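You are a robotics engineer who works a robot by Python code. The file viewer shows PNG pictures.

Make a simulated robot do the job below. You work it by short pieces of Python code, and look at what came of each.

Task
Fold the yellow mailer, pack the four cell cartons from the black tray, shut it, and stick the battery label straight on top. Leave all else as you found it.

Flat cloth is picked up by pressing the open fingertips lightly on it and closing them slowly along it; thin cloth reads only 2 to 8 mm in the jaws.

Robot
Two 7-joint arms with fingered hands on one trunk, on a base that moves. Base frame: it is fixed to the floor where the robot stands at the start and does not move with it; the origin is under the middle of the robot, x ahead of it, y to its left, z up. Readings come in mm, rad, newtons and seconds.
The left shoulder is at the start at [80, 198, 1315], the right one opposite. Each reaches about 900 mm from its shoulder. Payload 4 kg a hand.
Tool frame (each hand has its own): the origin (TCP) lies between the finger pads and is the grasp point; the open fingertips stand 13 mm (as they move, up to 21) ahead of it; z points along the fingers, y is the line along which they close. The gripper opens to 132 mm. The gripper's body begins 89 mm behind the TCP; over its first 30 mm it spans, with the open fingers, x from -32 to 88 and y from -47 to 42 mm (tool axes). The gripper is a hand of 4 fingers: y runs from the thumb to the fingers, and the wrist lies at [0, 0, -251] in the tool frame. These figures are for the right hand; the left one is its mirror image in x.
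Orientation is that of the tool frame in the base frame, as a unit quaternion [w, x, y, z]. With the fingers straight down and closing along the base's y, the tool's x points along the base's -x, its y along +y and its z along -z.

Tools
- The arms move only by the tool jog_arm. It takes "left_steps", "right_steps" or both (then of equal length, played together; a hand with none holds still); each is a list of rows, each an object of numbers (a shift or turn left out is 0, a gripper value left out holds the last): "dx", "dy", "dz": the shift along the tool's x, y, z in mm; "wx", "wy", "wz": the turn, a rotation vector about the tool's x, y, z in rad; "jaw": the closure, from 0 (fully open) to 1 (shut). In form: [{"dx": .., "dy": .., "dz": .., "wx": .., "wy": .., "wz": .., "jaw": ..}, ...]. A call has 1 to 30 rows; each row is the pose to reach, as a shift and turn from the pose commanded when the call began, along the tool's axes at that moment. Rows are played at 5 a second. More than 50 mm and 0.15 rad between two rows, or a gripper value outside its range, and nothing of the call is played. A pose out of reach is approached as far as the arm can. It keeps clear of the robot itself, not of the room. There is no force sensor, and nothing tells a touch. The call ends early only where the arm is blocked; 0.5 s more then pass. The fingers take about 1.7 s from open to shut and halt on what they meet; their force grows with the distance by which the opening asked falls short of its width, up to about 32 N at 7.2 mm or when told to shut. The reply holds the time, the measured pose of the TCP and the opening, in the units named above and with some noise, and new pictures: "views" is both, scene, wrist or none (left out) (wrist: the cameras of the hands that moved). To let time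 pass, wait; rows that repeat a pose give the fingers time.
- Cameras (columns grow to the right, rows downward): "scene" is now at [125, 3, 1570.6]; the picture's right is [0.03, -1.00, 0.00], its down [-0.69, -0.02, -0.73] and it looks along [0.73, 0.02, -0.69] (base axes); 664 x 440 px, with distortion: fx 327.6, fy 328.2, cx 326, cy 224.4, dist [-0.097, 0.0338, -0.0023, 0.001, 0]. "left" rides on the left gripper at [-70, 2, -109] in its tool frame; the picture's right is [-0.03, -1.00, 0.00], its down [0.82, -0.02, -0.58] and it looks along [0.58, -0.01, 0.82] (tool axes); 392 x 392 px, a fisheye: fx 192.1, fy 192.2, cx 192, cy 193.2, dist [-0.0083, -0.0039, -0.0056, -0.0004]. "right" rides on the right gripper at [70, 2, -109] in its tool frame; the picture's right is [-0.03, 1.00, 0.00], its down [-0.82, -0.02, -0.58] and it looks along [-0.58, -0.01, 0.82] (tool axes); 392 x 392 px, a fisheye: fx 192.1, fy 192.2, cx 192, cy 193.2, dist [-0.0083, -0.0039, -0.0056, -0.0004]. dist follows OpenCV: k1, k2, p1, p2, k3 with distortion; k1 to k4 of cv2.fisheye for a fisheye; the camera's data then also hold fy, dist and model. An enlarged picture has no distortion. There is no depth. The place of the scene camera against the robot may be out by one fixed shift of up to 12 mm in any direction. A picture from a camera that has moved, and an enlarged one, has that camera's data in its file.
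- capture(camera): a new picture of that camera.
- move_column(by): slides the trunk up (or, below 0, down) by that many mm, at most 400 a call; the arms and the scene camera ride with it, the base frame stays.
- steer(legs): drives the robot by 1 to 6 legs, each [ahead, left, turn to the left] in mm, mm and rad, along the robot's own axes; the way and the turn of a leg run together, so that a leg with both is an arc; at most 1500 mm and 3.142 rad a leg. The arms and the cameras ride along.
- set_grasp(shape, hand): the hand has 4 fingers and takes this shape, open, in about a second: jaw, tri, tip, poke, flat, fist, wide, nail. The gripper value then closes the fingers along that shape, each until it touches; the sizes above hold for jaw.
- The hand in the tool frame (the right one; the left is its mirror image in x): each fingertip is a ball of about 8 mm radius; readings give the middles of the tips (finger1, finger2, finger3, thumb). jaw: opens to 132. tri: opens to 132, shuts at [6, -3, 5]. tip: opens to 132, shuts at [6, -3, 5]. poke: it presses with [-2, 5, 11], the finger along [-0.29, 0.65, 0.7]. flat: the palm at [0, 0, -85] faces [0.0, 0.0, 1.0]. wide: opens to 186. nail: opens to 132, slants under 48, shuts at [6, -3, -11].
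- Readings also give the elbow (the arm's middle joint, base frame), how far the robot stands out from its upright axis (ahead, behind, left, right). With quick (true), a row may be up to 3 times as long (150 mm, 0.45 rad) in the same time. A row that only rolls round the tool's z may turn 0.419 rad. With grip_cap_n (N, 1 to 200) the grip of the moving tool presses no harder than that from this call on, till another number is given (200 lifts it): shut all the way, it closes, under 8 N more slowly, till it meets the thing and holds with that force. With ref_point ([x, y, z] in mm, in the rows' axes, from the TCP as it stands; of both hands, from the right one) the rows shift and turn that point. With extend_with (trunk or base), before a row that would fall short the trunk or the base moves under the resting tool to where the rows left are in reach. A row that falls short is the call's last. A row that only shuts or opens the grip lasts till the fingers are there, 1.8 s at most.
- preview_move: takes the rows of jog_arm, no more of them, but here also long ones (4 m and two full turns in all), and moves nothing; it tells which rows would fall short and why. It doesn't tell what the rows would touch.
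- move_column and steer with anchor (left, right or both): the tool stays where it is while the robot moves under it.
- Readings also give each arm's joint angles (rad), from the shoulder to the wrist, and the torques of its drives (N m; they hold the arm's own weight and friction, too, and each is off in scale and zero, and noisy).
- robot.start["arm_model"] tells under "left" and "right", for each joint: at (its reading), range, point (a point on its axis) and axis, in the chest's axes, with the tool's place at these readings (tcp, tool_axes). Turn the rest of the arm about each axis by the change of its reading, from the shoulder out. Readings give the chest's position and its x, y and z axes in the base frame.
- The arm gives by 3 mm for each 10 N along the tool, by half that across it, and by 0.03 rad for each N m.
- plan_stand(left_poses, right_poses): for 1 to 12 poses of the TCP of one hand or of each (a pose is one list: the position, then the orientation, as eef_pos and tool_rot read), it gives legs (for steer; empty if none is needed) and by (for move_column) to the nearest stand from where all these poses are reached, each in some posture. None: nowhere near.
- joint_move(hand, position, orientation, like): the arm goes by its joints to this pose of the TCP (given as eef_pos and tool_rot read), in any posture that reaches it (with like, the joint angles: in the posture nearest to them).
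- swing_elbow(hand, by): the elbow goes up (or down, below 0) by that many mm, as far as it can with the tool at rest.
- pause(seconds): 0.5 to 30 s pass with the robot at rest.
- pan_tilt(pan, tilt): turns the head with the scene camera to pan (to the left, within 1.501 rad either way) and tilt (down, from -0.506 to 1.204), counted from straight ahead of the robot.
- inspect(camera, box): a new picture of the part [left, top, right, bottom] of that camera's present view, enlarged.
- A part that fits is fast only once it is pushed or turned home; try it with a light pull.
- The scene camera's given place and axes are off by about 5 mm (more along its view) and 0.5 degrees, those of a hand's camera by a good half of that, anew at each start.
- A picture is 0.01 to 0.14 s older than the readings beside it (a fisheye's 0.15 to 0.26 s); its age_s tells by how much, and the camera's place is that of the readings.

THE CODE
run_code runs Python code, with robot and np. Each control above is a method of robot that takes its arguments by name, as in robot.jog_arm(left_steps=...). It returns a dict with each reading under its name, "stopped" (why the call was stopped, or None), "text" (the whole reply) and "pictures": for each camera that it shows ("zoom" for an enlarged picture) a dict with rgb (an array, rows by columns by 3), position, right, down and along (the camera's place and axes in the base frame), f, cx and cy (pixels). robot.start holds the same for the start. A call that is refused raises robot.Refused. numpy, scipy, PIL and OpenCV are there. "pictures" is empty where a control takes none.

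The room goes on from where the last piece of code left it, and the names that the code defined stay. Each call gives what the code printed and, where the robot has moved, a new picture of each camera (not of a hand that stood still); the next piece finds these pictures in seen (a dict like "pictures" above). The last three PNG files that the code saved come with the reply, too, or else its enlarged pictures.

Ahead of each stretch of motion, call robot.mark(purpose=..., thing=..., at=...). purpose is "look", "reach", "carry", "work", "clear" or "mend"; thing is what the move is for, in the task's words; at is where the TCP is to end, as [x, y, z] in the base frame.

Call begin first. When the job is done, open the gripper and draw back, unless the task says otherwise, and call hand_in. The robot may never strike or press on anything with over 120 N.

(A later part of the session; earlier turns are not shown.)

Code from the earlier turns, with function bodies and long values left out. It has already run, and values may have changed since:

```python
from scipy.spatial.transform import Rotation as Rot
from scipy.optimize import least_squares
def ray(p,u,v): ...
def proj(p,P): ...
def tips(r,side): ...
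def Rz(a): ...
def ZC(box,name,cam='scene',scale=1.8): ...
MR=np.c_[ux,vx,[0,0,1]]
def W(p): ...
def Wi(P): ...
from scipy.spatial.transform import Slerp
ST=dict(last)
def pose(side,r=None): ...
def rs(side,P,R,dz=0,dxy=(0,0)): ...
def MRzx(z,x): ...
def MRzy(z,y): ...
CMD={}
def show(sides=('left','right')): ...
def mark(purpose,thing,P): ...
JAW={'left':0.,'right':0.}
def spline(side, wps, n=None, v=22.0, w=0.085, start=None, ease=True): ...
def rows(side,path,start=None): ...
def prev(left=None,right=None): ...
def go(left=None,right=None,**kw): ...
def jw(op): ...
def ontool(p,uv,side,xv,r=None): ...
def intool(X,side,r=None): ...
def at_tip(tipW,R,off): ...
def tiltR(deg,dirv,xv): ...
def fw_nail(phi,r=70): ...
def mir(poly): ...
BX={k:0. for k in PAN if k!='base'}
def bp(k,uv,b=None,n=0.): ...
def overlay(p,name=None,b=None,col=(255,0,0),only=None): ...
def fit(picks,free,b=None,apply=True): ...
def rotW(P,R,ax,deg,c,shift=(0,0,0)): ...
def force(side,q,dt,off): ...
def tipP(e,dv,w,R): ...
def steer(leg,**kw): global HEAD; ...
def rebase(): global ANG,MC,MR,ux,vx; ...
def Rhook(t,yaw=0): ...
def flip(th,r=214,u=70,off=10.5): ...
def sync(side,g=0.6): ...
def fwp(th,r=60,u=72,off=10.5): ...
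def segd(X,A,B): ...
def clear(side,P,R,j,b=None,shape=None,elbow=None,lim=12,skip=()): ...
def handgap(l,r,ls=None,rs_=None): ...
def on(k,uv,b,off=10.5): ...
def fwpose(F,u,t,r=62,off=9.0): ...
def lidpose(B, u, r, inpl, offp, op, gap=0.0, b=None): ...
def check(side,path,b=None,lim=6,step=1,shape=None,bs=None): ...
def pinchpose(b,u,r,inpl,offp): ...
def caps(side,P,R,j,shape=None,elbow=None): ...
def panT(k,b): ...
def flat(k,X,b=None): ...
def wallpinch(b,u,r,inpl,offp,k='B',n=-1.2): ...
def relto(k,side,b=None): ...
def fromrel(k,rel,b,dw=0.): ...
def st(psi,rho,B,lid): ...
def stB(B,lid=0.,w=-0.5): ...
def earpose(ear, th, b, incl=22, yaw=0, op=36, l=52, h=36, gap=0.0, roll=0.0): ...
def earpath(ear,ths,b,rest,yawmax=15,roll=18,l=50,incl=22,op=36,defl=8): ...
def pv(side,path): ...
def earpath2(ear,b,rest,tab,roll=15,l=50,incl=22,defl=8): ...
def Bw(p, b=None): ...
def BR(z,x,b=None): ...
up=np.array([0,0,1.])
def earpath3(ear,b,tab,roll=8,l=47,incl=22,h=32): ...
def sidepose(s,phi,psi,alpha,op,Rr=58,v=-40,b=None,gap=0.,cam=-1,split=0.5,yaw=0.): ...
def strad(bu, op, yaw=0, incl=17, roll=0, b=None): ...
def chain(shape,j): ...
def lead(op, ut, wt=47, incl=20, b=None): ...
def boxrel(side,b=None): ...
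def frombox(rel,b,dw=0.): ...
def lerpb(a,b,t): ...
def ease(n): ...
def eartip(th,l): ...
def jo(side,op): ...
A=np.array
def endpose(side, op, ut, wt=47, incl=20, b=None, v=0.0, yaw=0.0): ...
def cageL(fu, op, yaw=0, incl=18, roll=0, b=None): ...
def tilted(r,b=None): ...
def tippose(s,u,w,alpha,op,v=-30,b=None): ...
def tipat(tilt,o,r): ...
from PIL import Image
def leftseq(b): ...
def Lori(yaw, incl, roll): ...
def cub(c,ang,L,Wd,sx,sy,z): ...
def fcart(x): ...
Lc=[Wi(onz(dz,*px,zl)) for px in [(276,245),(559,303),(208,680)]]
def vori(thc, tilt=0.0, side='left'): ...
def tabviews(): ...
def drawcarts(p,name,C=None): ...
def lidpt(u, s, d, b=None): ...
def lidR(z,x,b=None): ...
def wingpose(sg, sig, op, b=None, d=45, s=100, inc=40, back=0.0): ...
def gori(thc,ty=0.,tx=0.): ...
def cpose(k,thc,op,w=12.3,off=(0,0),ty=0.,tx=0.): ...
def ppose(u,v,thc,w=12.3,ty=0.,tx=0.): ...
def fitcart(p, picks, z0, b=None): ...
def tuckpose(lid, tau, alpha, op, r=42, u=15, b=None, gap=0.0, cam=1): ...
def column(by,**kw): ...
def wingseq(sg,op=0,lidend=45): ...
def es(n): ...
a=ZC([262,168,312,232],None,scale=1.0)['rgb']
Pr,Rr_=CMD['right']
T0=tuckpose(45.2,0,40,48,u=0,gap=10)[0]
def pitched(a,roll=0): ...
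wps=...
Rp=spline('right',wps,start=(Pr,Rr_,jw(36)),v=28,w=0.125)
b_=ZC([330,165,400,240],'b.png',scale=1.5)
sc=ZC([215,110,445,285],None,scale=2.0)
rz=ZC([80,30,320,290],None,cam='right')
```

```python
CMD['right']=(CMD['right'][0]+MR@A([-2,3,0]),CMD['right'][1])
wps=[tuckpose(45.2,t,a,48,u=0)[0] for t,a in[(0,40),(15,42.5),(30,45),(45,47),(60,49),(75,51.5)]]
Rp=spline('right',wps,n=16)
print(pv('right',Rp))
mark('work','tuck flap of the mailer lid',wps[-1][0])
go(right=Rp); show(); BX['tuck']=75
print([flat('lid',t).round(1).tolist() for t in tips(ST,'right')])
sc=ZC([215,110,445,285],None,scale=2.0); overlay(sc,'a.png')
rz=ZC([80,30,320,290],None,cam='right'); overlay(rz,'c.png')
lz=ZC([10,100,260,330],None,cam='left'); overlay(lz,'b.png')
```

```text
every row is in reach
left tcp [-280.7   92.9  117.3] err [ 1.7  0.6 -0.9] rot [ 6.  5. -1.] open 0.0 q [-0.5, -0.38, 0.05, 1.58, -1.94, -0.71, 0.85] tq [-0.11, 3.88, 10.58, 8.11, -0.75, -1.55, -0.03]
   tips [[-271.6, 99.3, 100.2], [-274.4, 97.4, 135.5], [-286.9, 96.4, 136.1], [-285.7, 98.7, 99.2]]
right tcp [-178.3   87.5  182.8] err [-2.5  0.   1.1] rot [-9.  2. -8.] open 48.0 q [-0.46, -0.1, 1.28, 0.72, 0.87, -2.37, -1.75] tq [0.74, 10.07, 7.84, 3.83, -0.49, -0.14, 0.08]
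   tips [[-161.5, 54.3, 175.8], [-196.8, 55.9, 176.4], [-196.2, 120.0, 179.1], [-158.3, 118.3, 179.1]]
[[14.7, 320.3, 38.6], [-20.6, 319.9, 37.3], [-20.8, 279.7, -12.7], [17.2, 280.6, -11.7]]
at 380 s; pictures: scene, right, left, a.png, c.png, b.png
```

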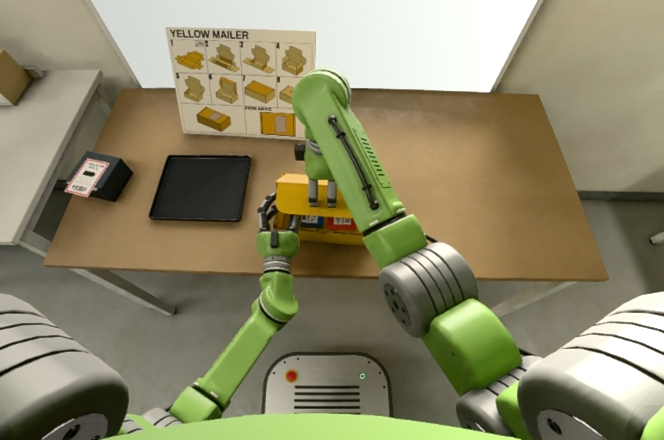

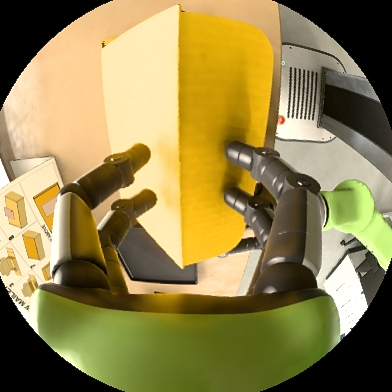

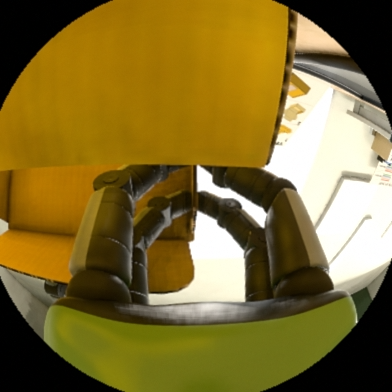

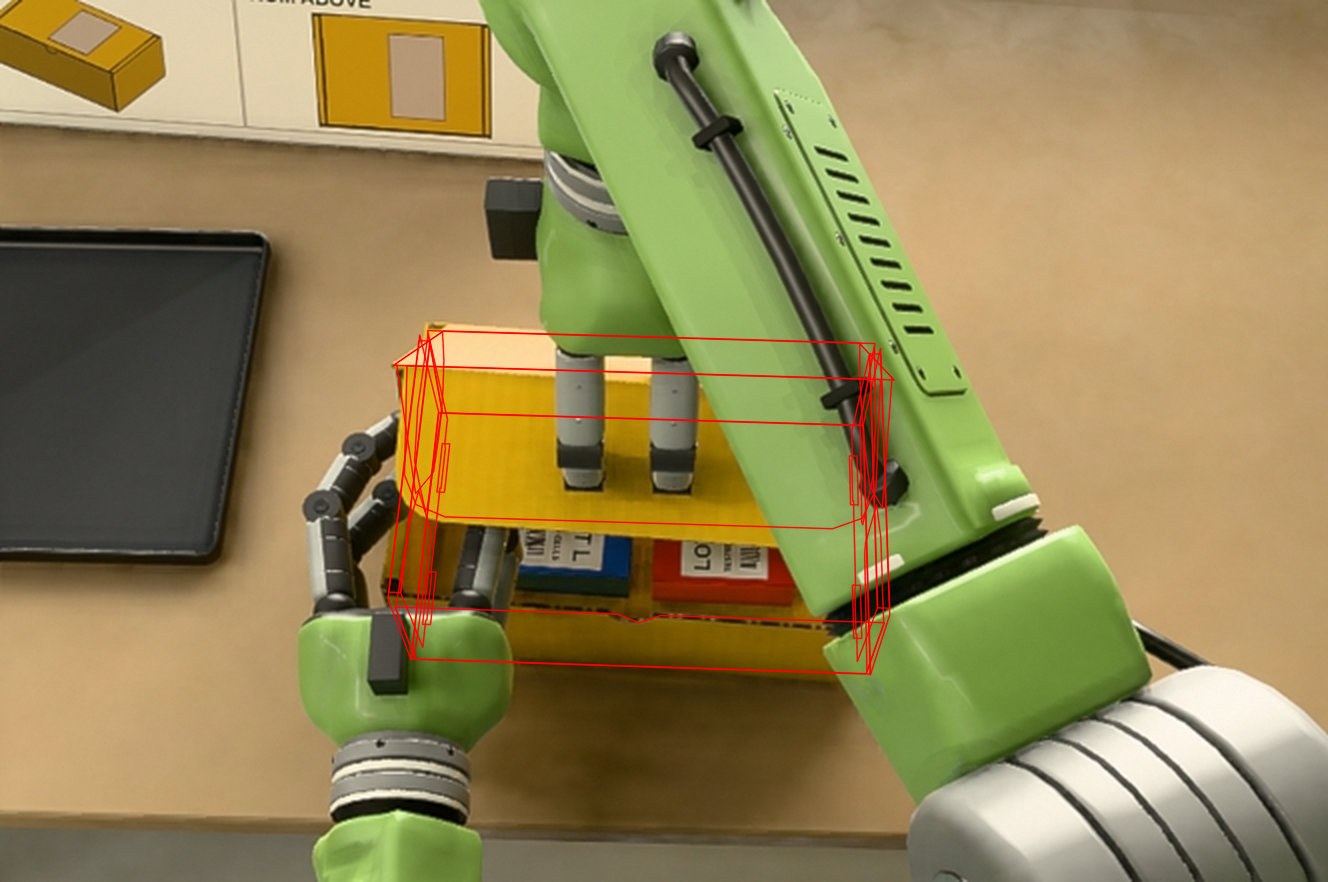

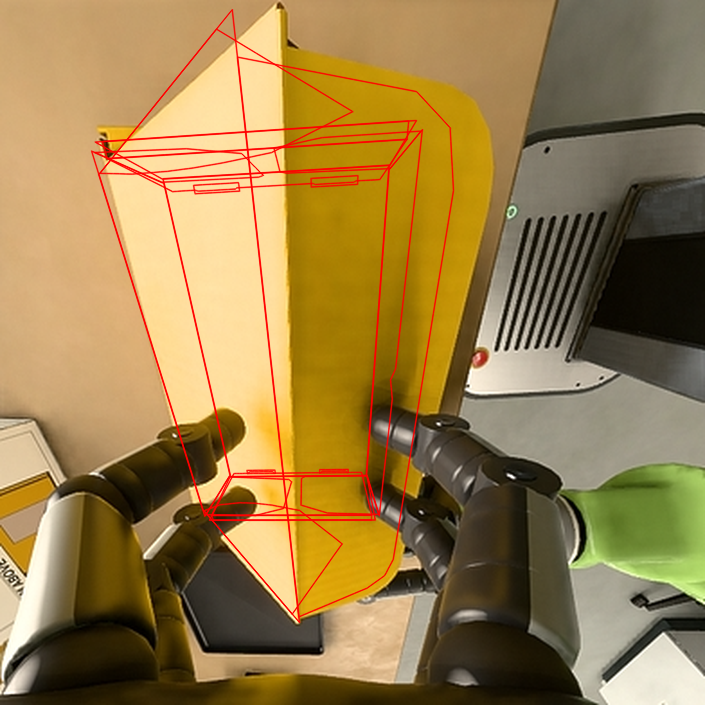

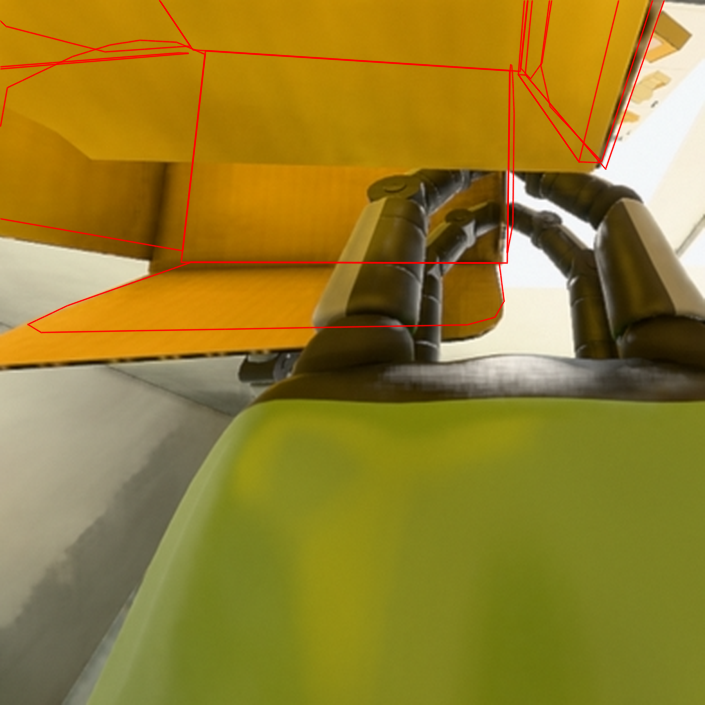

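```python
def fit2(pts,lines,free,b=None,apply=True):
    b=dict(b or BX)
    def f(x):
        c=dict(b); c.update(zip(free,x)); r=[]
        for p,k,uv,px in pts: r+=list(proj(p,W(bp(k,uv,c)))[0]-px)
        for p,k,a1,a2,px in lines:
            o,d=ray(p,*px); X1,X2=W(bp(k,a1,c)).ravel(),W(bp(k,a2,c)).ravel(); n=np.cross(X1-o,X2-o); r.append(p['f']*(n@d)/np.linalg.norm(n)/np.linalg.norm(d))
        return np.r_[r,(x-[b[k] for k in free])*0.03]
    s=least_squares(f,[b[k] for k in free]); b.update(zip(free,map(float,s.x)))
    print({k:round(b[k],1) for k in free},'res',np.round(s.fun[:-len(free)]).astype(int).tolist())
    if apply: BX.update(b)
    return b
TE=('tuck',(-85,365),(85,365)); FE=('F',(-118,-149),(118,-149))
fit2([(sc,'lid',(-110,299),(398,365)),(sc,'B',(-118.3,149),(427,324)),(sc,'oL',(-194.5,-77.6),(383,591)),(rz,'lid',(110,299),(281,5)),(rz,'lid',(-110,299),(300,622)),(rz,'oR',(194.5,77.6),(98,127)),(lz,'lid',(110,299),(150,274)),(lz,'F',(-118.3,-149),(601,171))],
     [(sc,*TE,(450,524)),(sc,*TE,(770,546)),(sc,*FE,(530,607)),(sc,*FE,(820,627)),(rz,*TE,(478,260)),(rz,*TE,(440,400)),(lz,*TE,(20,369)),(lz,*TE,(250,355))],['u','v','yaw','lid','tuck','B'])
overlay(sc,'a.png'); overlay(rz,'c.png'); overlay(lz,'b.png')
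print([flat('lid',t).round(1).tolist() for t in tips(ST,'right')],[flat('tuck',t).round(1).tolist() for t in tips(ST,'right')[:2]])
print(clear('left',*pose('left'),1.,lim=20))
```

```text
{'u': -173.9, 'v': 113.3, 'yaw': -2.8, 'lid': 45.0, 'tuck': 68.4, 'B': 87.6} res [-3, 6, 10, 5, 3, 1, 1, 1, 2, -4, 5, 0, 10, -2, -2, -8, 1, 2, -3, -2, 1, -2, -1, -1]
[[15.3, 318.5, 31.7], [-20.0, 319.1, 31.5], [-22.7, 277.7, -17.5], [15.3, 277.5, -17.6]] [[15.3, 335.7, -6.4], [-20.0, 335.6, -7.1]]
{'F:prox+': 15, 'tuck:prox+': 13, 'eFL:tip-': 19, 'eFL:mid-': 17, 'wL:tip-': -3, 'wL:mid-': 7, 'oL:tip-': 15, 'oL:mid-': 13, 'sL:tip-': 14, 'sL:mid-': 12, 'iL:tip-': 16, 'iL:mid-': 15}
at 380 s; pictures: a.png, c.png, b.png
```

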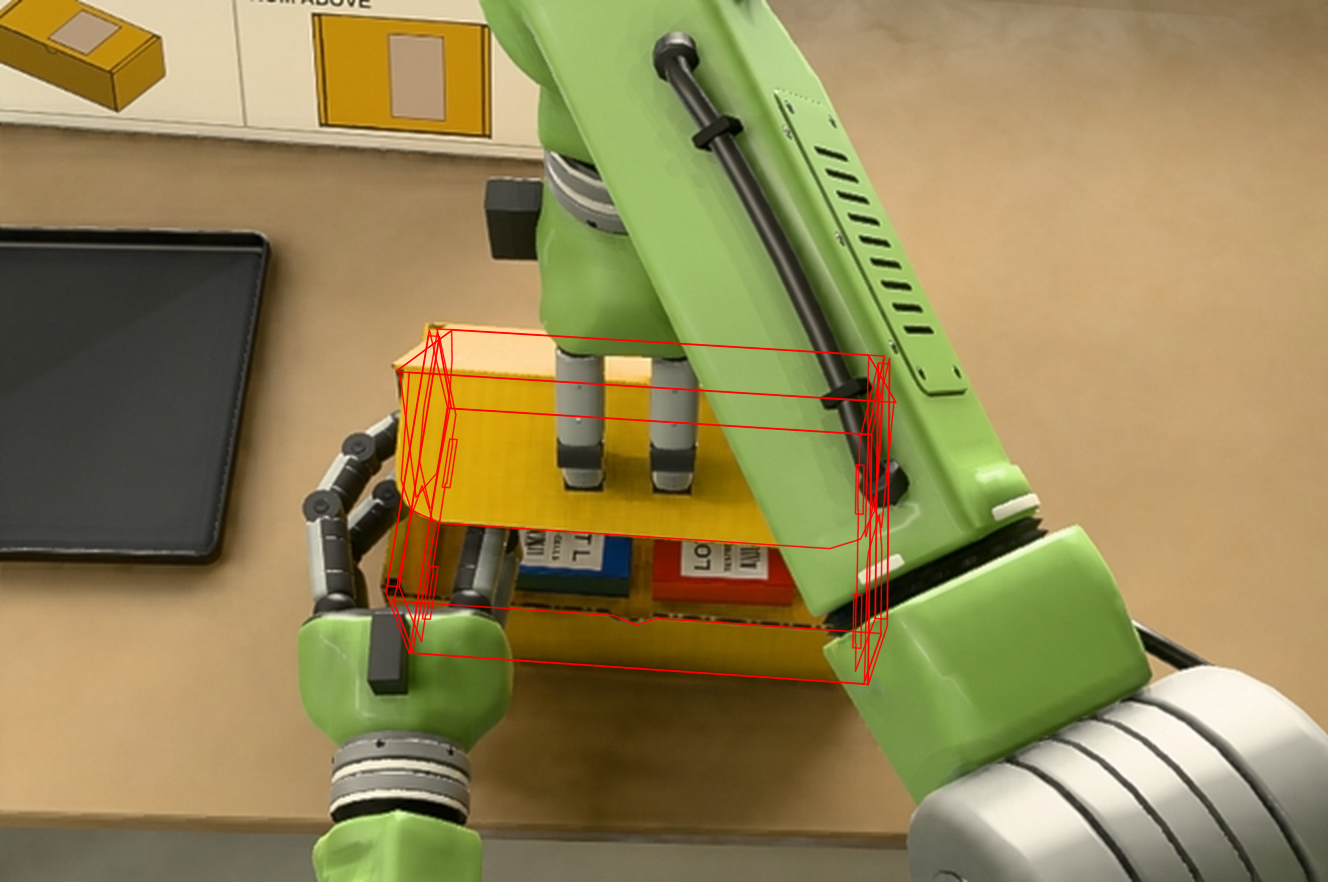

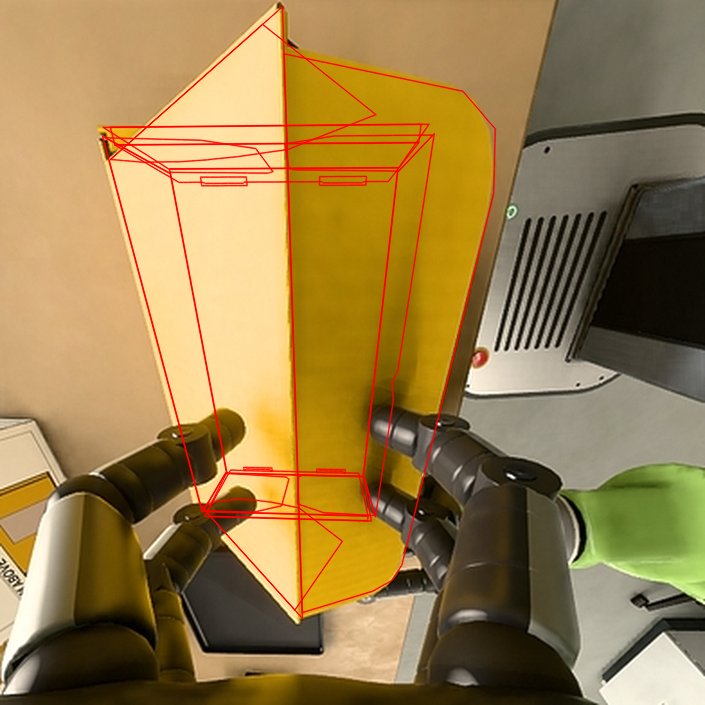

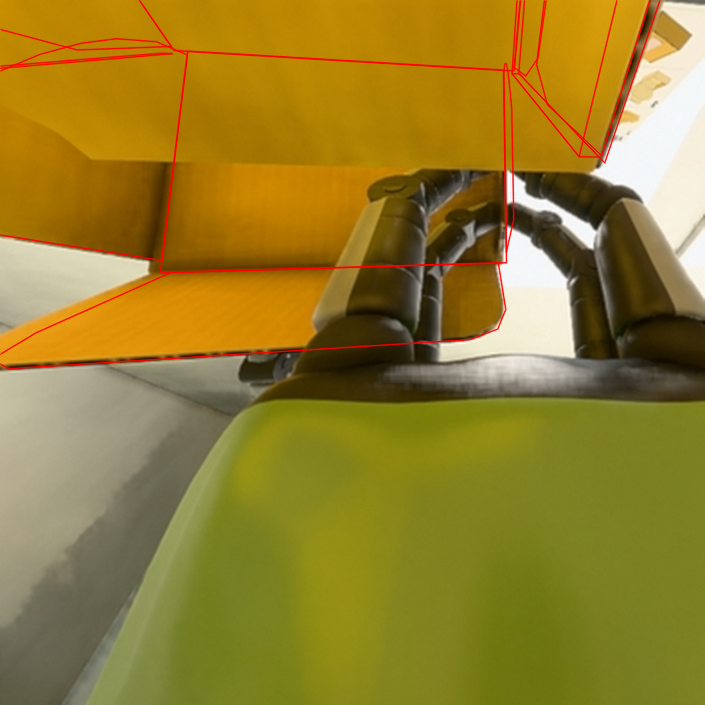

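```python
LABC=(Lc[0]+Lc[2])/2; la=np.radians(77.3); LD=A([np.cos(la),np.sin(la),0]); print(LABC)
def labR(yawdeg,pitch,cam):
    # left hand pointing along yawdeg, pitched down, closing up-down; cam +1: camera on the right side
    y_=np.radians(yawdeg); p=np.radians(pitch); z=A([np.cos(y_)*np.cos(p),np.sin(y_)*np.cos(p),-np.sin(p)]); rt=A([np.sin(y_),-np.cos(y_),0])
    return MRzx(z,-cam*rt)
for cam in (1,-1):
    print('cam',cam)
    for dxy,dz in [((-60,170),-95),((-100,220),-95),((-100,220),-170)]:
        Pg=W(LABC-LD*52); Pp=Bw((12,-50,103))
        print('  ',dxy,dz,'grasp',rs('left',Pg,labR(77.3,0,cam),dz=dz,dxy=dxy).split('|')[1],' place',rs('left',Pp,labR(90,16,cam),dz=dz,dxy=dxy).split('|')[1])
    print('   wait',rs('left',W((-400,0,150)),labR(75,5,cam)))
```

```text
[-836.8  184.    69.9]
cam 1
   (-60, 170) -95 grasp  n4 q1 0.9 q5 2.1..2.2 q6 -1.4..-1.4 q7 -1.7..-1.5  place  n6 q1 -1.1 q5 -1.1..-0.8 q6 -1.3..-1.2 q7 1.6..2.0
   (-100, 220) -95 grasp  n4 q1 0.8 q5 2.1..2.2 q6 -1.3..-1.2 q7 -1.8..-1.6  place  n5 q1 -1.0 q5 -1.1..-0.9 q6 -1.2..-1.1 q7 1.7..2.0
   (-100, 220) -170 grasp  n5 q1 0.8 q5 1.9..2.1 q6 -1.2..-1.2 q7 -1.6..-1.3  place  n6 q1 -1.0 q5 -1.0..-0.7 q6 -1.3..-1.2 q7 1.5..1.8
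   wait n3 q1 0.8 q5 -1.9..-1.8 q6 1.3..1.3 q7 0.8..1.0 | n3 q1 0.8 q5 2.0..2.0 q6 -1.3..-1.3 q7 -1.6..-1.4
cam -1
   (-60, 170) -95 grasp  n4 q1 0.9 q5 2.1..2.2 q6 -1.4..-1.4 q7 1.4..1.6  place  n6 q1 -1.1 q5 -1.1..-0.8 q6 -1.3..-1.2 q7 -1.5..-1.1
   (-100, 220) -95 grasp  n4 q1 0.8 q5 2.1..2.2 q6 -1.3..-1.2 q7 1.3..1.5  place  n5 q1 -1.0 q5 -1.1..-0.9 q6 -1.2..-1.1 q7 -1.4..-1.2
   (-100, 220) -170 grasp  n5 q1 0.8 q5 1.9..2.1 q6 -1.2..-1.2 q7 1.5..1.9  place  n6 q1 -1.0 q5 -1.0..-0.7 q6 -1.3..-1.2 q7 -1.6..-1.3
   wait n3 q1 0.8 q5 -1.9..-1.8 q6 1.3..1.3 q7 -2.3..-2.2 | n3 q1 0.8 q5 2.0..2.0 q6 -1.3..-1.3 q7 1.5..1.7
at 380 s; pictures: none, as the robot has not moved
```

```python
Pl,Rl=CMD['left']
Lq=spline('left',[(Pl-Rl[:,2]*75,Rl,None),(Pl-Rl[:,2]*110+MR@A([-35,0,8]),Rl,None),(W((-385,-35,135)),Rl,None)],start=(Pl,Rl,jw(28)),v=24)
print(len(Lq),pv('left',Lq)); check('left',Lq,lim=9)
mark('clear','left wing of the mailer lid',Lq[-1][0])
go(left=[(Pl,Rl,jw(28))]*2)
go(left=Lq); show(); BX['wL']=88
sc=ZC([215,110,445,285],None,scale=2.0); overlay(sc,'a.png')
rz=ZC([80,0,320,290],None,cam='right'); overlay(rz,'c.png')
lz=ZC([40,60,260,260],None,cam='left'); overlay(lz,'b.png')
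```

```text
10 left hand would fall short: row 10 (row 10: joint 5 at its end (1 is at the shoulder); short by 14.0 mm and 0.0 rad; no clear posture reaches the last pose from here; it does with the base 100.0 mm ahead and 0.0 to the left; it do
left tcp [-369.9  -33.8  134.1] err [15.1  1.2 -0.9] rot [ 3. -4.  2.] open 28.2 q [-0.04, -0.74, -0.03, 1.87, -2.88, -0.58, 1.66] tq [-0.76, -2.53, 3.77, 5.63, -0.04, -1.39, -0.03]
   tips [[-347.9, -27.5, 117.6], [-349.0, -28.7, 153.1], [-391.8, -30.4, 150.8], [-391.0, -29.7, 113.8]]
right tcp [-177.8   85.8  182.3] err [-2.  -1.7  0.6] rot [ -5.   0. -10.] open 47.4 q [-0.46, -0.11, 1.28, 0.73, 0.87, -2.37, -1.75] tq [0.72, 11.49, 9.31, 4.96, -0.21, 0.23, 0.05]
   tips [[-160.1, 54.8, 176.1], [-196.0, 54.6, 175.7], [-195.7, 118.3, 178.7], [-157.7, 116.6, 178.7]]
at 385 s; pictures: scene, left, a.png, c.png, b.png
```

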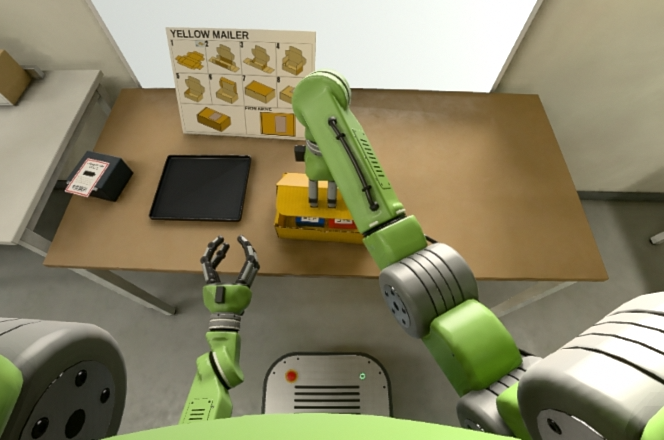

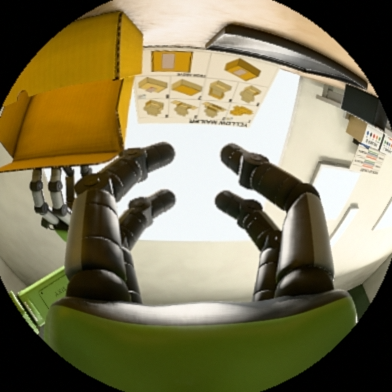

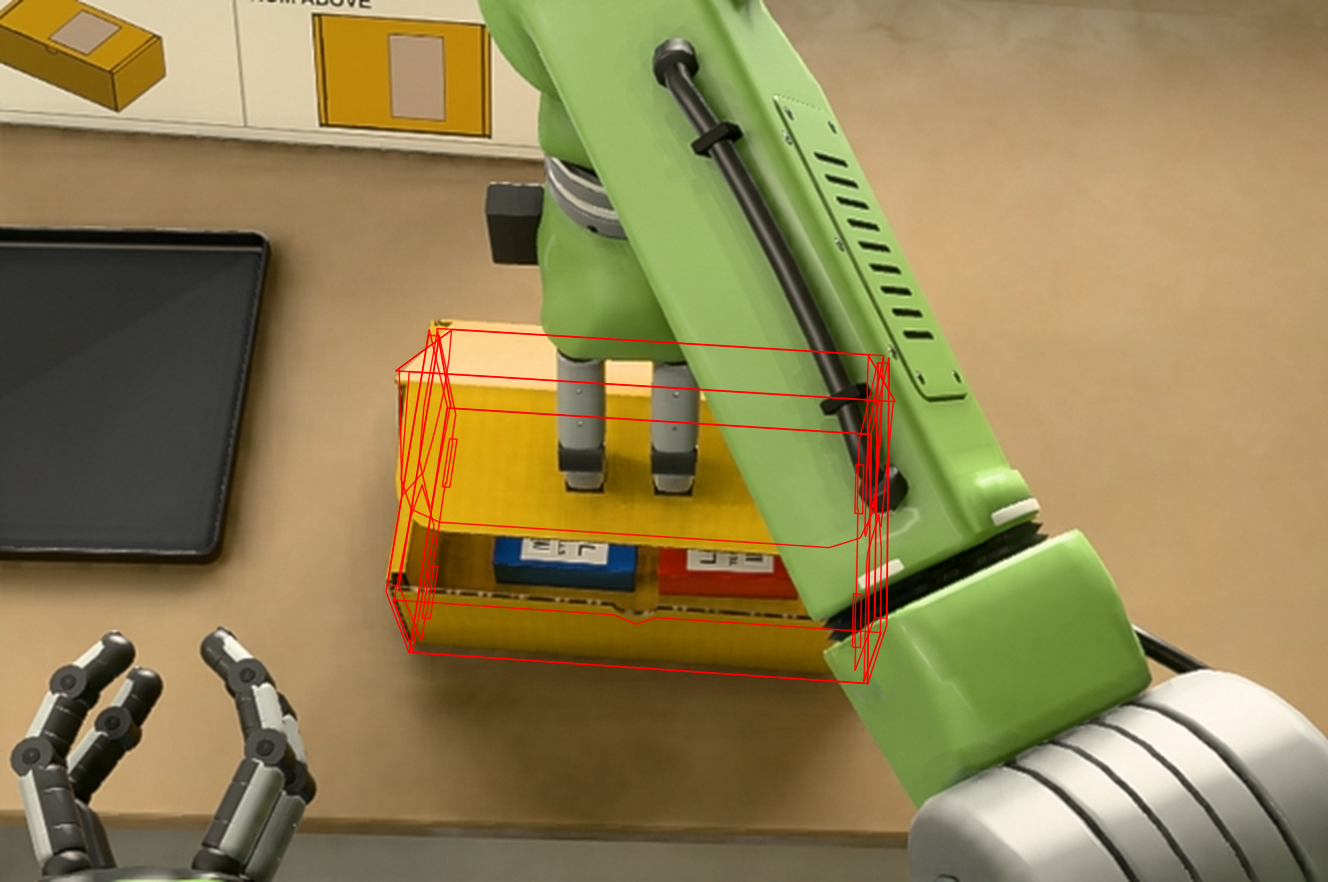

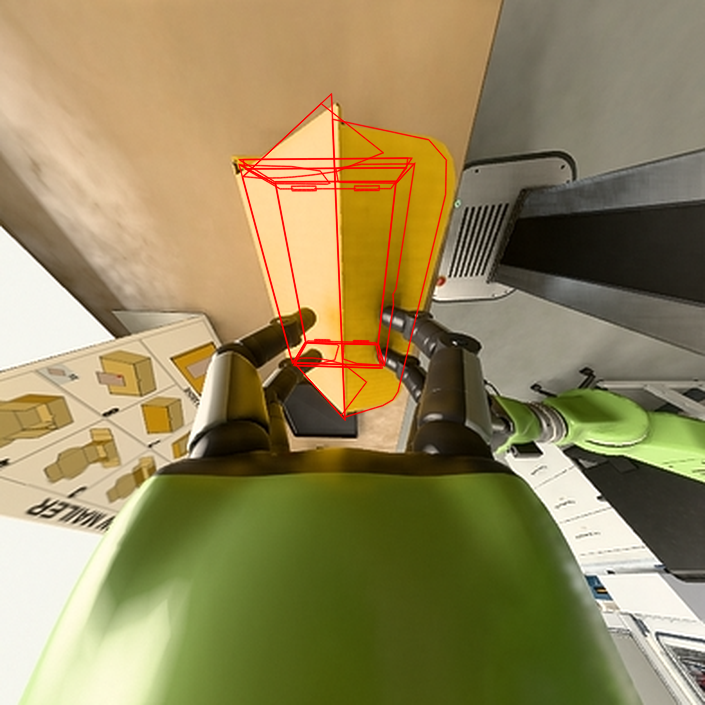

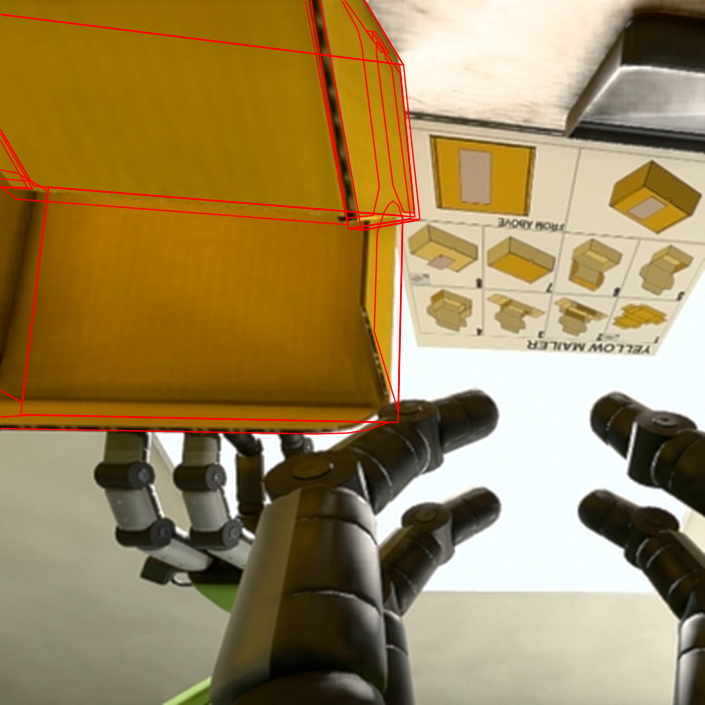

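```python
CMD['left']=pose('left')
fit2([(sc,'lid',(-110,299),(399,381)),(sc,'B',(-118.3,149),(431,321)),(sc,'oL',(-194.5,-77.6),(391,581)),(sc,'oL',(-120.5,-77),(413,641)),(rz,'lid',(110,299),(337,104)),(rz,'lid',(-110,299),(346,416)),(rz,'oR',(194.5,77.6),(234,158)),(lz,'F',(-118.3,-149),(347,221))],
     [(sc,*TE,(450,533)),(sc,*TE,(770,555)),(sc,*FE,(500,599)),(sc,*FE,(800,619)),(rz,*TE,(453,200)),(lz,*TE,(60,430)),(lz,*TE,(250,432))],['u','v','yaw','lid','tuck','B'])
overlay(sc,'a.png')
print([flat('lid',t).round(1).tolist() for t in tips(ST,'right')],[flat('tuck',t).round(1).tolist() for t in tips(ST,'right')[:2]])
for lid,tau,al in[(52,70,51),(54,85,53),(58,98,54),(63,106,55),(68,107,55),(73,107,55)]:
    p,b=tuckpose(lid,tau,al,46,u=-2,r=41); tip=flat('base',W(bp('tuck',(0,365),b))).ravel(); ft=flat('base',W(bp('F',(50,-149),b))).ravel()
    print(lid,tau,Wi(p[0]).round(),'tip',tip[1:].round(1),'F top',ft[1:].round(1),clear('right',*p,b=b,lim=10))
print(Wi(CMD['right'][0]))
```

```text
{'u': -173.2, 'v': 118.4, 'yaw': -2.7, 'lid': 48.2, 'tuck': 60.4, 'B': 88.0} res [-1, 2, 7, 1, -3, 1, -2, 3, 1, -2, 1, -2, -1, 1, 3, 3, 0, 2, 1, 2, 3, 0, 1]
[[16.1, 323.2, 23.5], [-19.8, 324.4, 25.1], [-22.4, 280.4, -21.1], [15.6, 280.5, -21.1]] [[16.1, 331.4, -9.4], [-19.8, 333.4, -9.7]]
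52 70 [-177.   72.  168.] tip [-92.8 135.9] F top [-81.1  72.4] {'lid:tip-': 3, 'tuck:tip+': -1}
54 85 [-177.   73.  154.] tip [-84.  116.6] F top [-81.1  72.4] {'lid:tip-': -1, 'tuck:tip+': -1}
58 98 [-177.   74.  139.] tip [-74.   97.1] F top [-81.1  72.4] {'lid:tip-': -2, 'tuck:tip+': -1}
63 106 [-177.   74.  126.] tip [-66.8  81. ] F top [-81.1  72.4] {'lid:tip-': -1, 'tuck:tip+': -1}
68 107 [-177.   70.  115.] tip [-65.8  68.1] F top [-81.1  72.4] {'lid:tip-': -1, 'tuck:tip+': -1}
73 107 [-178.   67.  103.] tip [-64.8  55.5] F top [-81.1  72.4] {'F:tip+': 3, 'F:mid+': 9, 'lid:tip-': -1, 'tuck:tip+': -1}
[-175.8   87.5  181.7]
at 385 s; pictures: a.png
```

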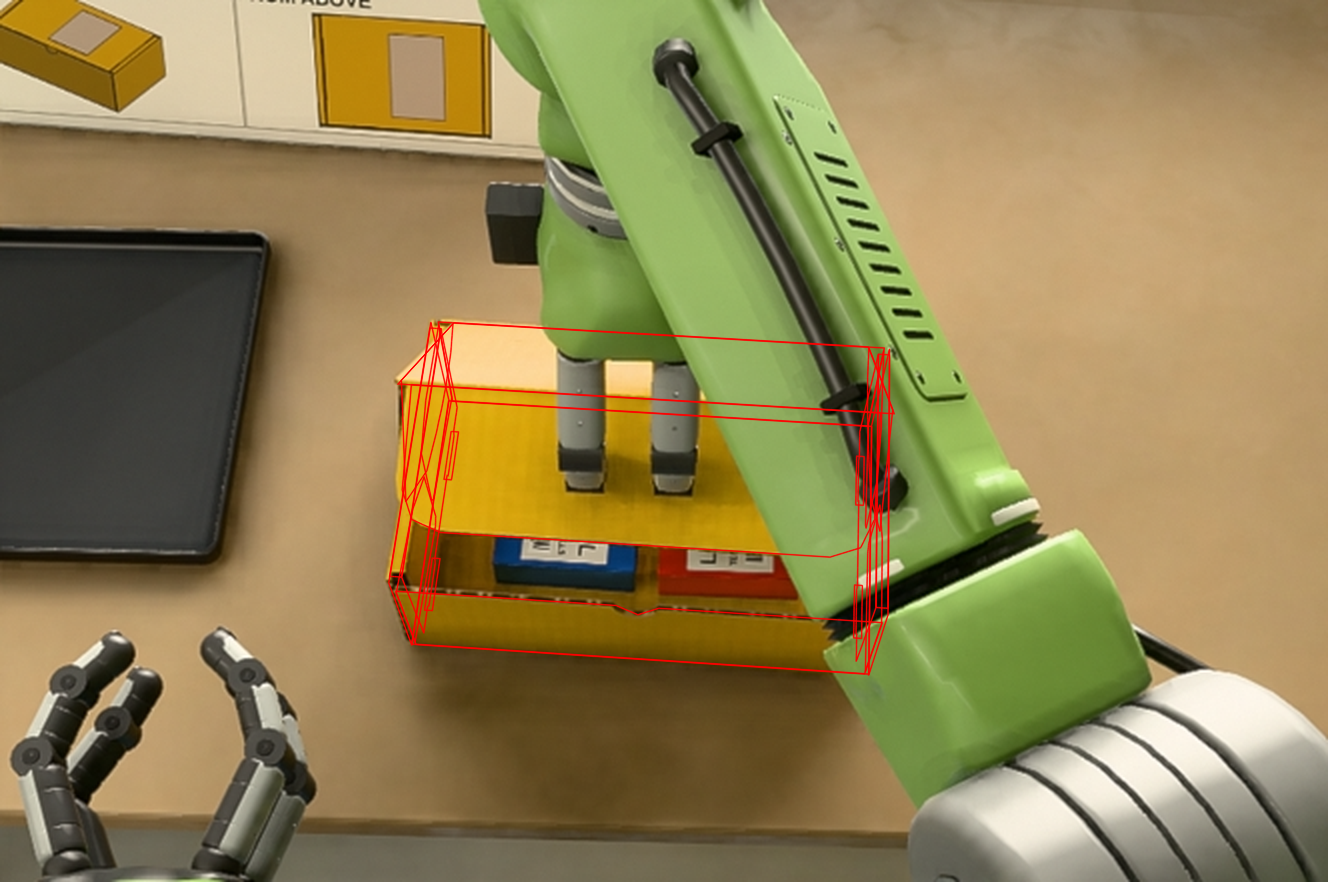

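```python
def holdpose(incl,wt,op=84,ut=121,camup=True,v=0.,b=None):
    P,R,j=endpose('left',op,ut,wt,incl,b=b,v=v)
    return (P,R if camup else R@np.diag([-1.,-1,1]),j)
for incl in (45,55):
  for cu in (True,False):
    H=holdpose(incl,83,camup=cu); print(incl,cu,Wi(H[0]).round(),rs('left',H[0],H[1]))
    for lid,tau in[(48,60),(63,106),(73,107),(92,88)]: print('     ',lid,{k:v for k,v in clear('left',*H,b=dict(BX,lid=lid,tuck=tau),lim=6).items() if k[0] in 'ltw'})
print(ST['left_joint angles'])
```

```text
45 True [-311.  125.   74.] none | n5 q1 0.2 q5 1.3..1.5 q6 -2.2..-1.9 q7 0.2..0.5
      48 {'wL:tip+': 0}
      63 {'lid:tip+': 3, 'wL:tip-': -1}
      73 {'lid:tip+': 2, 'wL:tip-': 0}
      92 {'lid:tip-': 5, 'wL:tip+': 5}
45 False [-311.  125.   74.] none | n5 q1 0.2 q5 1.3..1.5 q6 -2.2..-1.9 q7 -3.0..-2.6
      48 {'wL:tip-': 0}
      63 {'lid:tip-': 3, 'wL:tip+': -1}
      73 {'lid:tip-': 2, 'wL:tip+': 0}
      92 {'lid:tip+': 5, 'wL:tip-': 5}
55 True [-312.  125.   77.] none | n5 q1 0.2 q5 1.2..1.4 q6 -2.3..-1.9 q7 0.3..0.7
      48 {'wL:tip+': 0}
      63 {'lid:tip+': 3, 'wL:tip-': -1}
      73 {'lid:tip+': 2, 'wL:tip-': 0}
      92 {'lid:tip-': 5, 'wL:tip+': 5}
55 False [-312.  125.   77.] none | n5 q1 0.2 q5 1.2..1.4 q6 -2.3..-1.9 q7 -2.8..-2.5
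      48 {'wL:tip-': 0}
      63 {'lid:tip-': 3, 'wL:tip+': -1}
      73 {'lid:tip-': 2, 'wL:tip+': 0}
      92 {'lid:tip+': 5, 'wL:tip-': 5}
[-0.037, -0.744, -0.028, 1.871, -2.882, -0.576, 1.665]
at 385 s; pictures: none, as the robot has not moved
```

```python
def dirR(yawdeg,pitch,cvec,side='left'):
    y_=np.radians(yawdeg); p=np.radians(pitch); z=A([np.cos(y_)*np.cos(p),np.sin(y_)*np.cos(p),-np.sin(p)]); c=A(cvec,float)
    return MRzx(z,-c if side=='left' else c)
HP=holdpose(52,83,ut=121.5); HH=(HP[0]+up*14+MR@A([-8,0,0]),HP[1],HP[2])
wps=[(W((-378,-22,140)),dirR(116,14,(0,0,-1)),jw(35)),(W((-392,15,148)),dirR(115,48,(0,-.6,-1)),jw(50)),(W((-385,75,140)),dirR(60,66,(0.7,-1,0)),jw(70)),(W((-345,118,112)),dirR(5,55,(1,-.15,.5)),jw(84)),HH]
Lq=spline('left',wps,v=26,w=0.12)
print(len(Lq),pv('left',Lq)); check('left',Lq,lim=12); print(min(handgap(p,(*CMD['right'],JAW['right']))[0] for p in Lq))
for p in Lq[::2]: print(rs('left',p[0],p[1]))
```

```text
30 every row is in reach
   left 29 {'lid:tip+': 11, 'wL:tip+': 9}
111
n2 q1 -0.3 q5 0.5..0.6 q6 0.6..0.7 q7 -2.3..-2.3 | n2 q1 -0.3 q5 -2.3..-2.2 q6 -0.7..-0.6 q7 1.1..1.2
n2 q1 -0.6 q5 1.0..1.1 q6 1.0..1.0 q7 -2.9..-2.9 | n2 q1 -0.6 q5 -1.6..-1.5 q6 -1.0..-1.0 q7 0.7..0.8
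n1 q1 -0.8 q5 1.3..1.3 q6 1.3..1.3 q7 3.0..3.0 | n2 q1 -0.8 q5 -1.1..-1.1 q6 -1.3..-1.3 q7 0.5..0.6
n4 q1 -0.7 q5 1.5..1.6 q6 1.2..1.3 q7 2.6..2.8 | n4 q1 -0.7 q5 -0.9..-0.8 q6 -1.3..-1.2 q7 0.2..0.3
n3 q1 -0.4 q5 2.0..2.0 q6 1.1..1.2 q7 2.1..2.3 | n3 q1 -0.4 q5 -0.6..-0.5 q6 -1.2..-1.1 q7 -0.3..-0.2
n4 q1 -0.3 q5 2.2..2.3 q6 1.3..1.5 q7 1.6..1.8 | n4 q1 -0.3 q5 -0.2..-0.0 q6 -1.5..-1.3 q7 -0.7..-0.7
n5 q1 -0.1 q5 2.4..2.5 q6 1.4..1.8 q7 1.4..1.6 | n5 q1 -0.1 q5 0.1..0.3 q6 -1.8..-1.4 q7 -0.8..-0.7
n6 q1 0.0 q5 2.5..2.7 q6 1.5..2.0 q7 1.3..1.5 | n6 q1 0.0 q5 0.4..0.6 q6 -2.0..-1.5 q7 -0.8..-0.6
n6 q1 0.2 q5 2.6..2.8 q6 1.6..2.1 q7 1.3..1.5 | n6 q1 0.2 q5 0.7..0.9 q6 -2.1..-1.6 q7 -0.7..-0.4
n5 q1 0.2 q5 2.6..2.8 q6 1.9..2.3 q7 1.3..1.5 | n6 q1 0.2 q5 0.9..1.2 q6 -2.3..-1.8 q7 -0.5..-0.1
n6 q1 0.2 q5 2.6..2.8 q6 2.0..2.5 q7 1.4..1.6 | n8 q1 0.2 q5 1.0..1.4 q6 -2.5..-1.9 q7 -0.3..0.2
n4 q1 0.2 q5 2.6..2.8 q6 2.2..2.5 q7 1.6..1.7 | n7 q1 0.2 q5 1.0..1.5 q6 -2.5..-1.9 q7 -0.1..0.4
n3 q1 0.2 q5 2.7..2.8 q6 2.3..2.5 q7 1.7..1.8 | n8 q1 0.2 q5 1.1..1.6 q6 -2.5..-1.8 q7 -0.1..0.6
n3 q1 0.3 q5 2.8..2.8 q6 2.4..2.5 q7 1.9..1.9 | n8 q1 0.3 q5 1.2..1.6 q6 -2.5..-1.9 q7 0.1..0.7
none | n6 q1 0.2 q5 1.2..1.5 q6 -2.4..-1.9 q7 0.2..0.7
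at 385 s; pictures: scene
```

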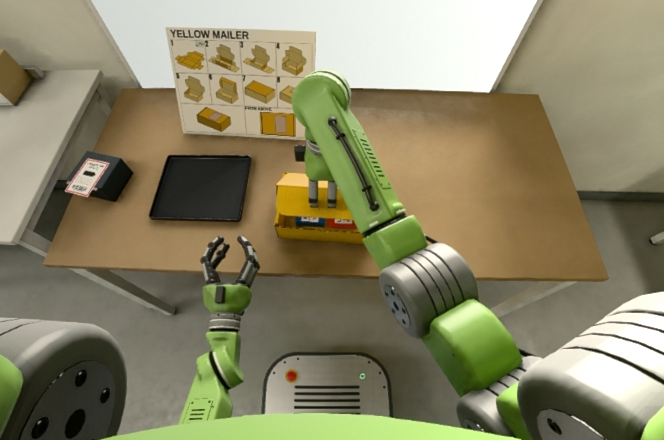

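```python
wps=[(W((-372,-20,140)),dirR(106,18,(0,0,-1)),jw(35)),(W((-385,20,146)),dirR(103,50,(0,-.6,-1)),jw(50)),(W((-380,78,138)),dirR(55,64,(0.7,-1,0)),jw(70)),(W((-345,118,112)),dirR(5,55,(1,-.15,.5)),jw(84)),HH]
Lq=spline('left',wps,v=26,w=0.125)
t=pv('left',Lq); print(len(Lq),t); assert t.startswith('every')
mark('reach','left side wall of the mailer, to steady it',HP[0])
go(left=Lq); show()
print([flat('base',t).round(1).tolist() for t in tips(ST,'left')])
sc=ZC([215,110,445,285],None,scale=2.0); overlay(sc,'a.png')
lz=ZC([70,50,320,290],None,cam='left'); overlay(lz,'b.png')
```

```text
28 every row is in reach
left tcp [-322.4  126.7   88.7] err [-2.4  1.8 -1.4] rot [-1.  4. -4.] open 82.7 q [0.22, 0.09, 0.95, 0.46, 1.35, -2.1, 0.44] tq [0.31, 13.63, 18.02, 5.88, 0.52, 0.47, -0.05]
   tips [[-302.3, 174.7, 95.3], [-330.5, 176.1, 74.0], [-335.7, 77.2, 74.5], [-307.2, 75.8, 95.1]]
right tcp [-177.9   86.5  182.1] err [-2.1 -1.   0.4] rot [ -5.   0. -10.] open 47.7 q [-0.46, -0.12, 1.31, 0.7, 0.87, -2.37, -1.75] tq [0.75, 11.55, 9.47, 4.99, -0.32, 0.18, 0.03]
   tips [[-160.1, 54.1, 175.7], [-196.1, 55.3, 175.5], [-195.7, 119.1, 178.5], [-157.8, 117.3, 178.5]]
[[-131.5, 50.2, 95.3], [-159.8, 50.3, 74.0], [-160.4, -48.8, 74.5], [-131.8, -48.8, 95.1]]
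at 391 s; pictures: scene, left, a.png, b.png
```

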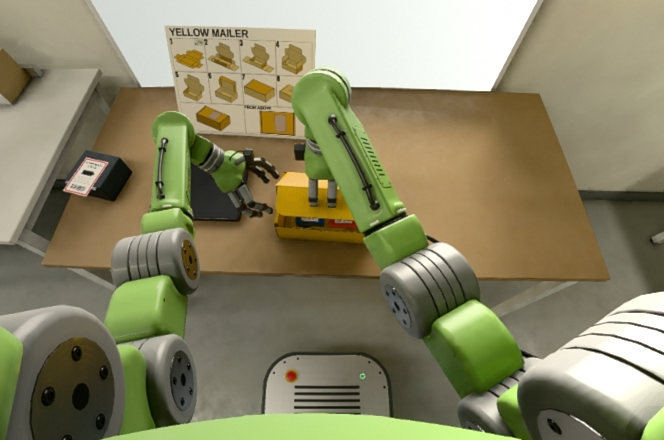

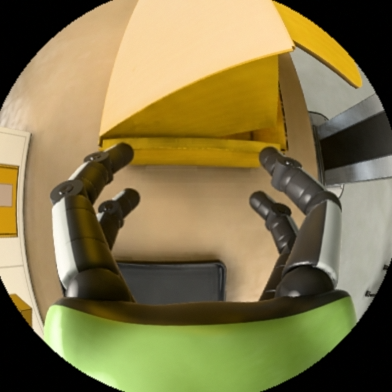

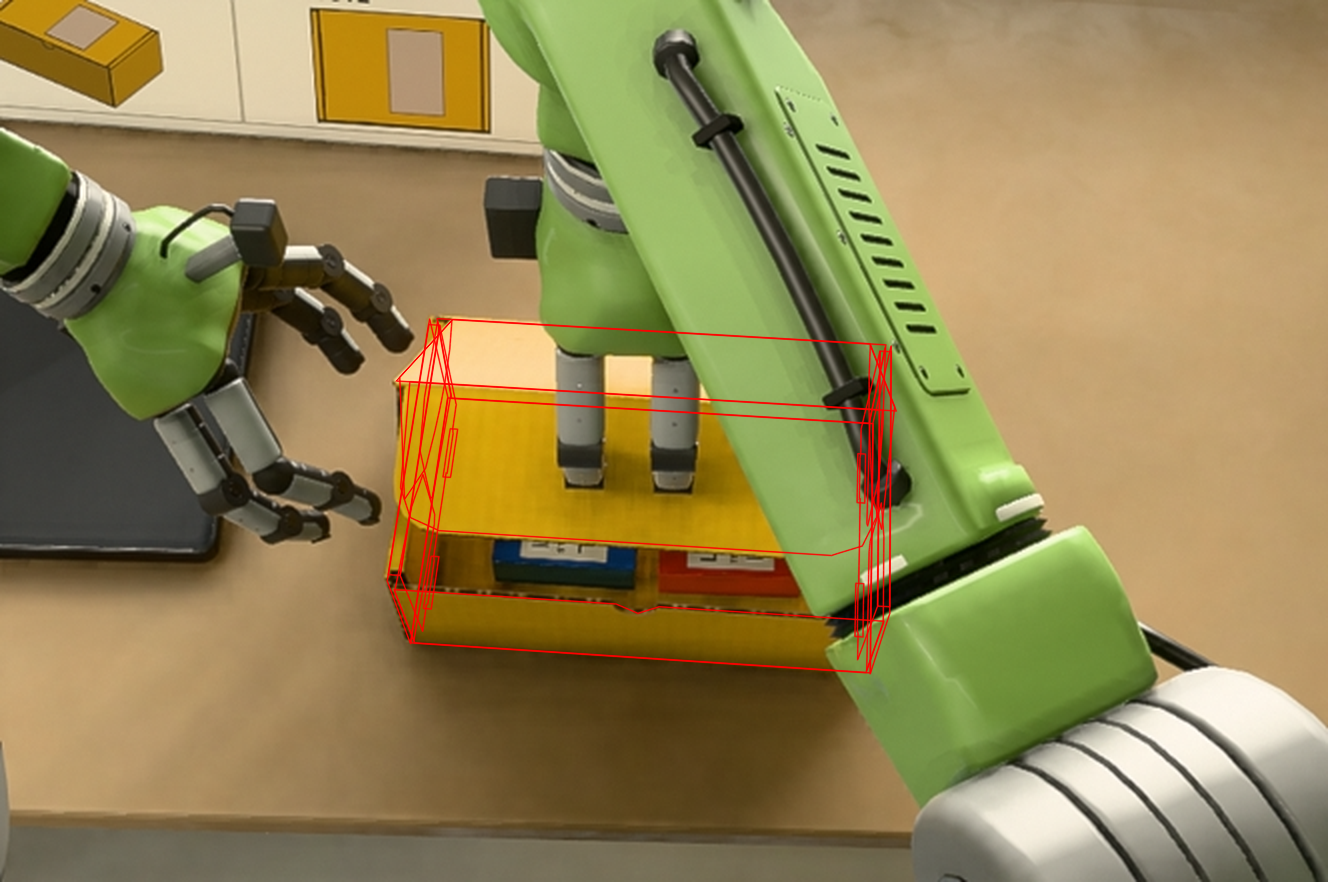

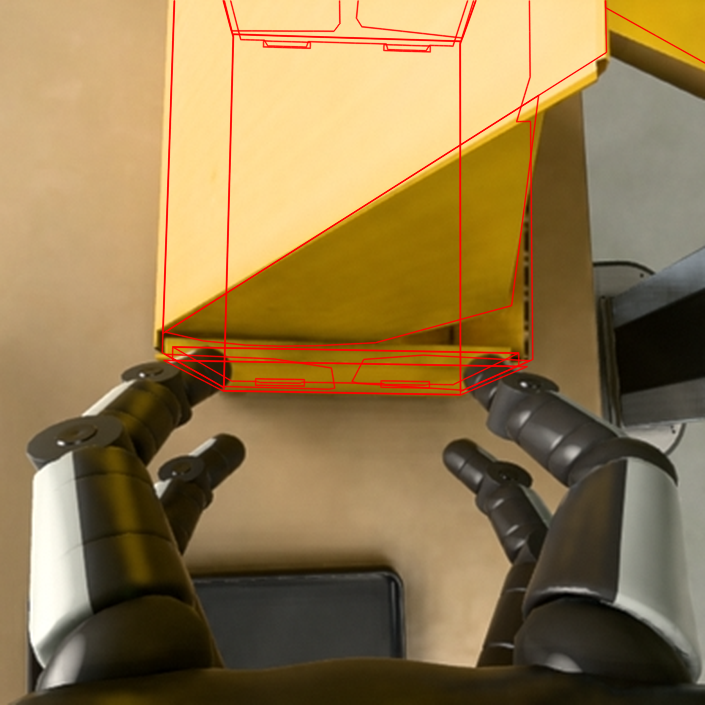

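```python
P0_,R=CMD['left']; jj=JAW['left']; Qb=MR@Rz(np.radians(BX['yaw']))
go(left=[(P0_+Qb@A(d),R,jj) for d in ([7,0,-3],[10.8,0,-8],[10.8,0,-13],[10.8,0,-18.5])])
print([flat('base',t).round(1).tolist() for t in tips(ST,'left')]); show()
wps=[tuckpose(lid,tau,al,48,u=-2,r=r_)[0] for lid,tau,al,r_ in[(49.5,70,52.5,34),(51.5,82,54,35),(55,94,55,36)]]
Rp=spline('right',wps,n=9); print(pv('right',Rp),[Wi(p[0]).round().tolist() for p in wps])
mark('work','tuck flap of the mailer lid',wps[-1][0])
go(right=Rp); show(); BX.update(lid=55,tuck=94)
sc=ZC([215,110,445,285],None,scale=2.0); overlay(sc,'a.png')
lz=ZC([90,0,392,220],None,cam='left'); overlay(lz,'b.png')
rz=ZC([100,30,310,280],None,cam='right'); overlay(rz,'c.png')
```

```text
[[-120.2, 50.7, 83.1], [-148.4, 52.2, 61.1], [-149.0, -46.9, 60.5], [-120.5, -47.2, 81.2]]
left tcp [-311.1  127.8   75.3] err [-1.8  3.4  3.7] rot [11. -1. -4.] open 82.0 q [0.2, 0.1, 0.9, 0.47, 1.32, -2.03, 0.39] tq [0.51, 9.88, 10.22, 2.75, -1.09, -0.29, 0.11]
   tips [[-291.0, 174.7, 83.1], [-319.0, 177.4, 61.1], [-324.2, 78.5, 60.5], [-295.8, 76.9, 81.2]]
right tcp [-177.4   85.2  182.8] err [-1.6 -2.2  1.1] rot [-4.  3. -7.] open 47.2 q [-0.46, -0.11, 1.31, 0.7, 0.87, -2.37, -1.76] tq [1.27, 12.28, 9.36, 4.46, -0.33, -0.08, 0.08]
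   tips [[-159.6, 54.6, 176.2], [-195.6, 54.0, 176.3], [-195.4, 117.7, 179.2], [-157.4, 116.1, 179.2]]
every row is in reach [[-177.0, 83.0, 177.0], [-177.0, 81.0, 166.0], [-177.0, 79.0, 153.0]]
left tcp [-312.3  126.    75.9] err [-3.1  1.6  4.3] rot [18. -3. -0.] open 84.9 q [0.2, 0.1, 0.9, 0.48, 1.32, -2.02, 0.39] tq [0.27, 9.54, 11.65, 3.36, -0.96, -0.13, 0.26]
   tips [[-292.3, 179.2, 83.6], [-320.5, 175.7, 62.1], [-325.3, 76.7, 60.7], [-297.6, 74.3, 82.0]]
right tcp [-175.4   78.3  155. ] err [ 1.6 -1.1  2.4] rot [-7. -0. -4.] open 46.2 q [-0.55, -0.36, 1.21, 1.07, 0.51, -2.05, -1.86] tq [1.24, 9.19, 8.94, 5.24, -0.62, 0.41, 0.06]
   tips [[-159.8, 50.1, 139.8], [-194.3, 50.9, 139.7], [-192.3, 111.2, 159.9], [-154.4, 108.3, 159.7]]
at 394 s; pictures: scene, right, left, a.png, b.png, c.png
```

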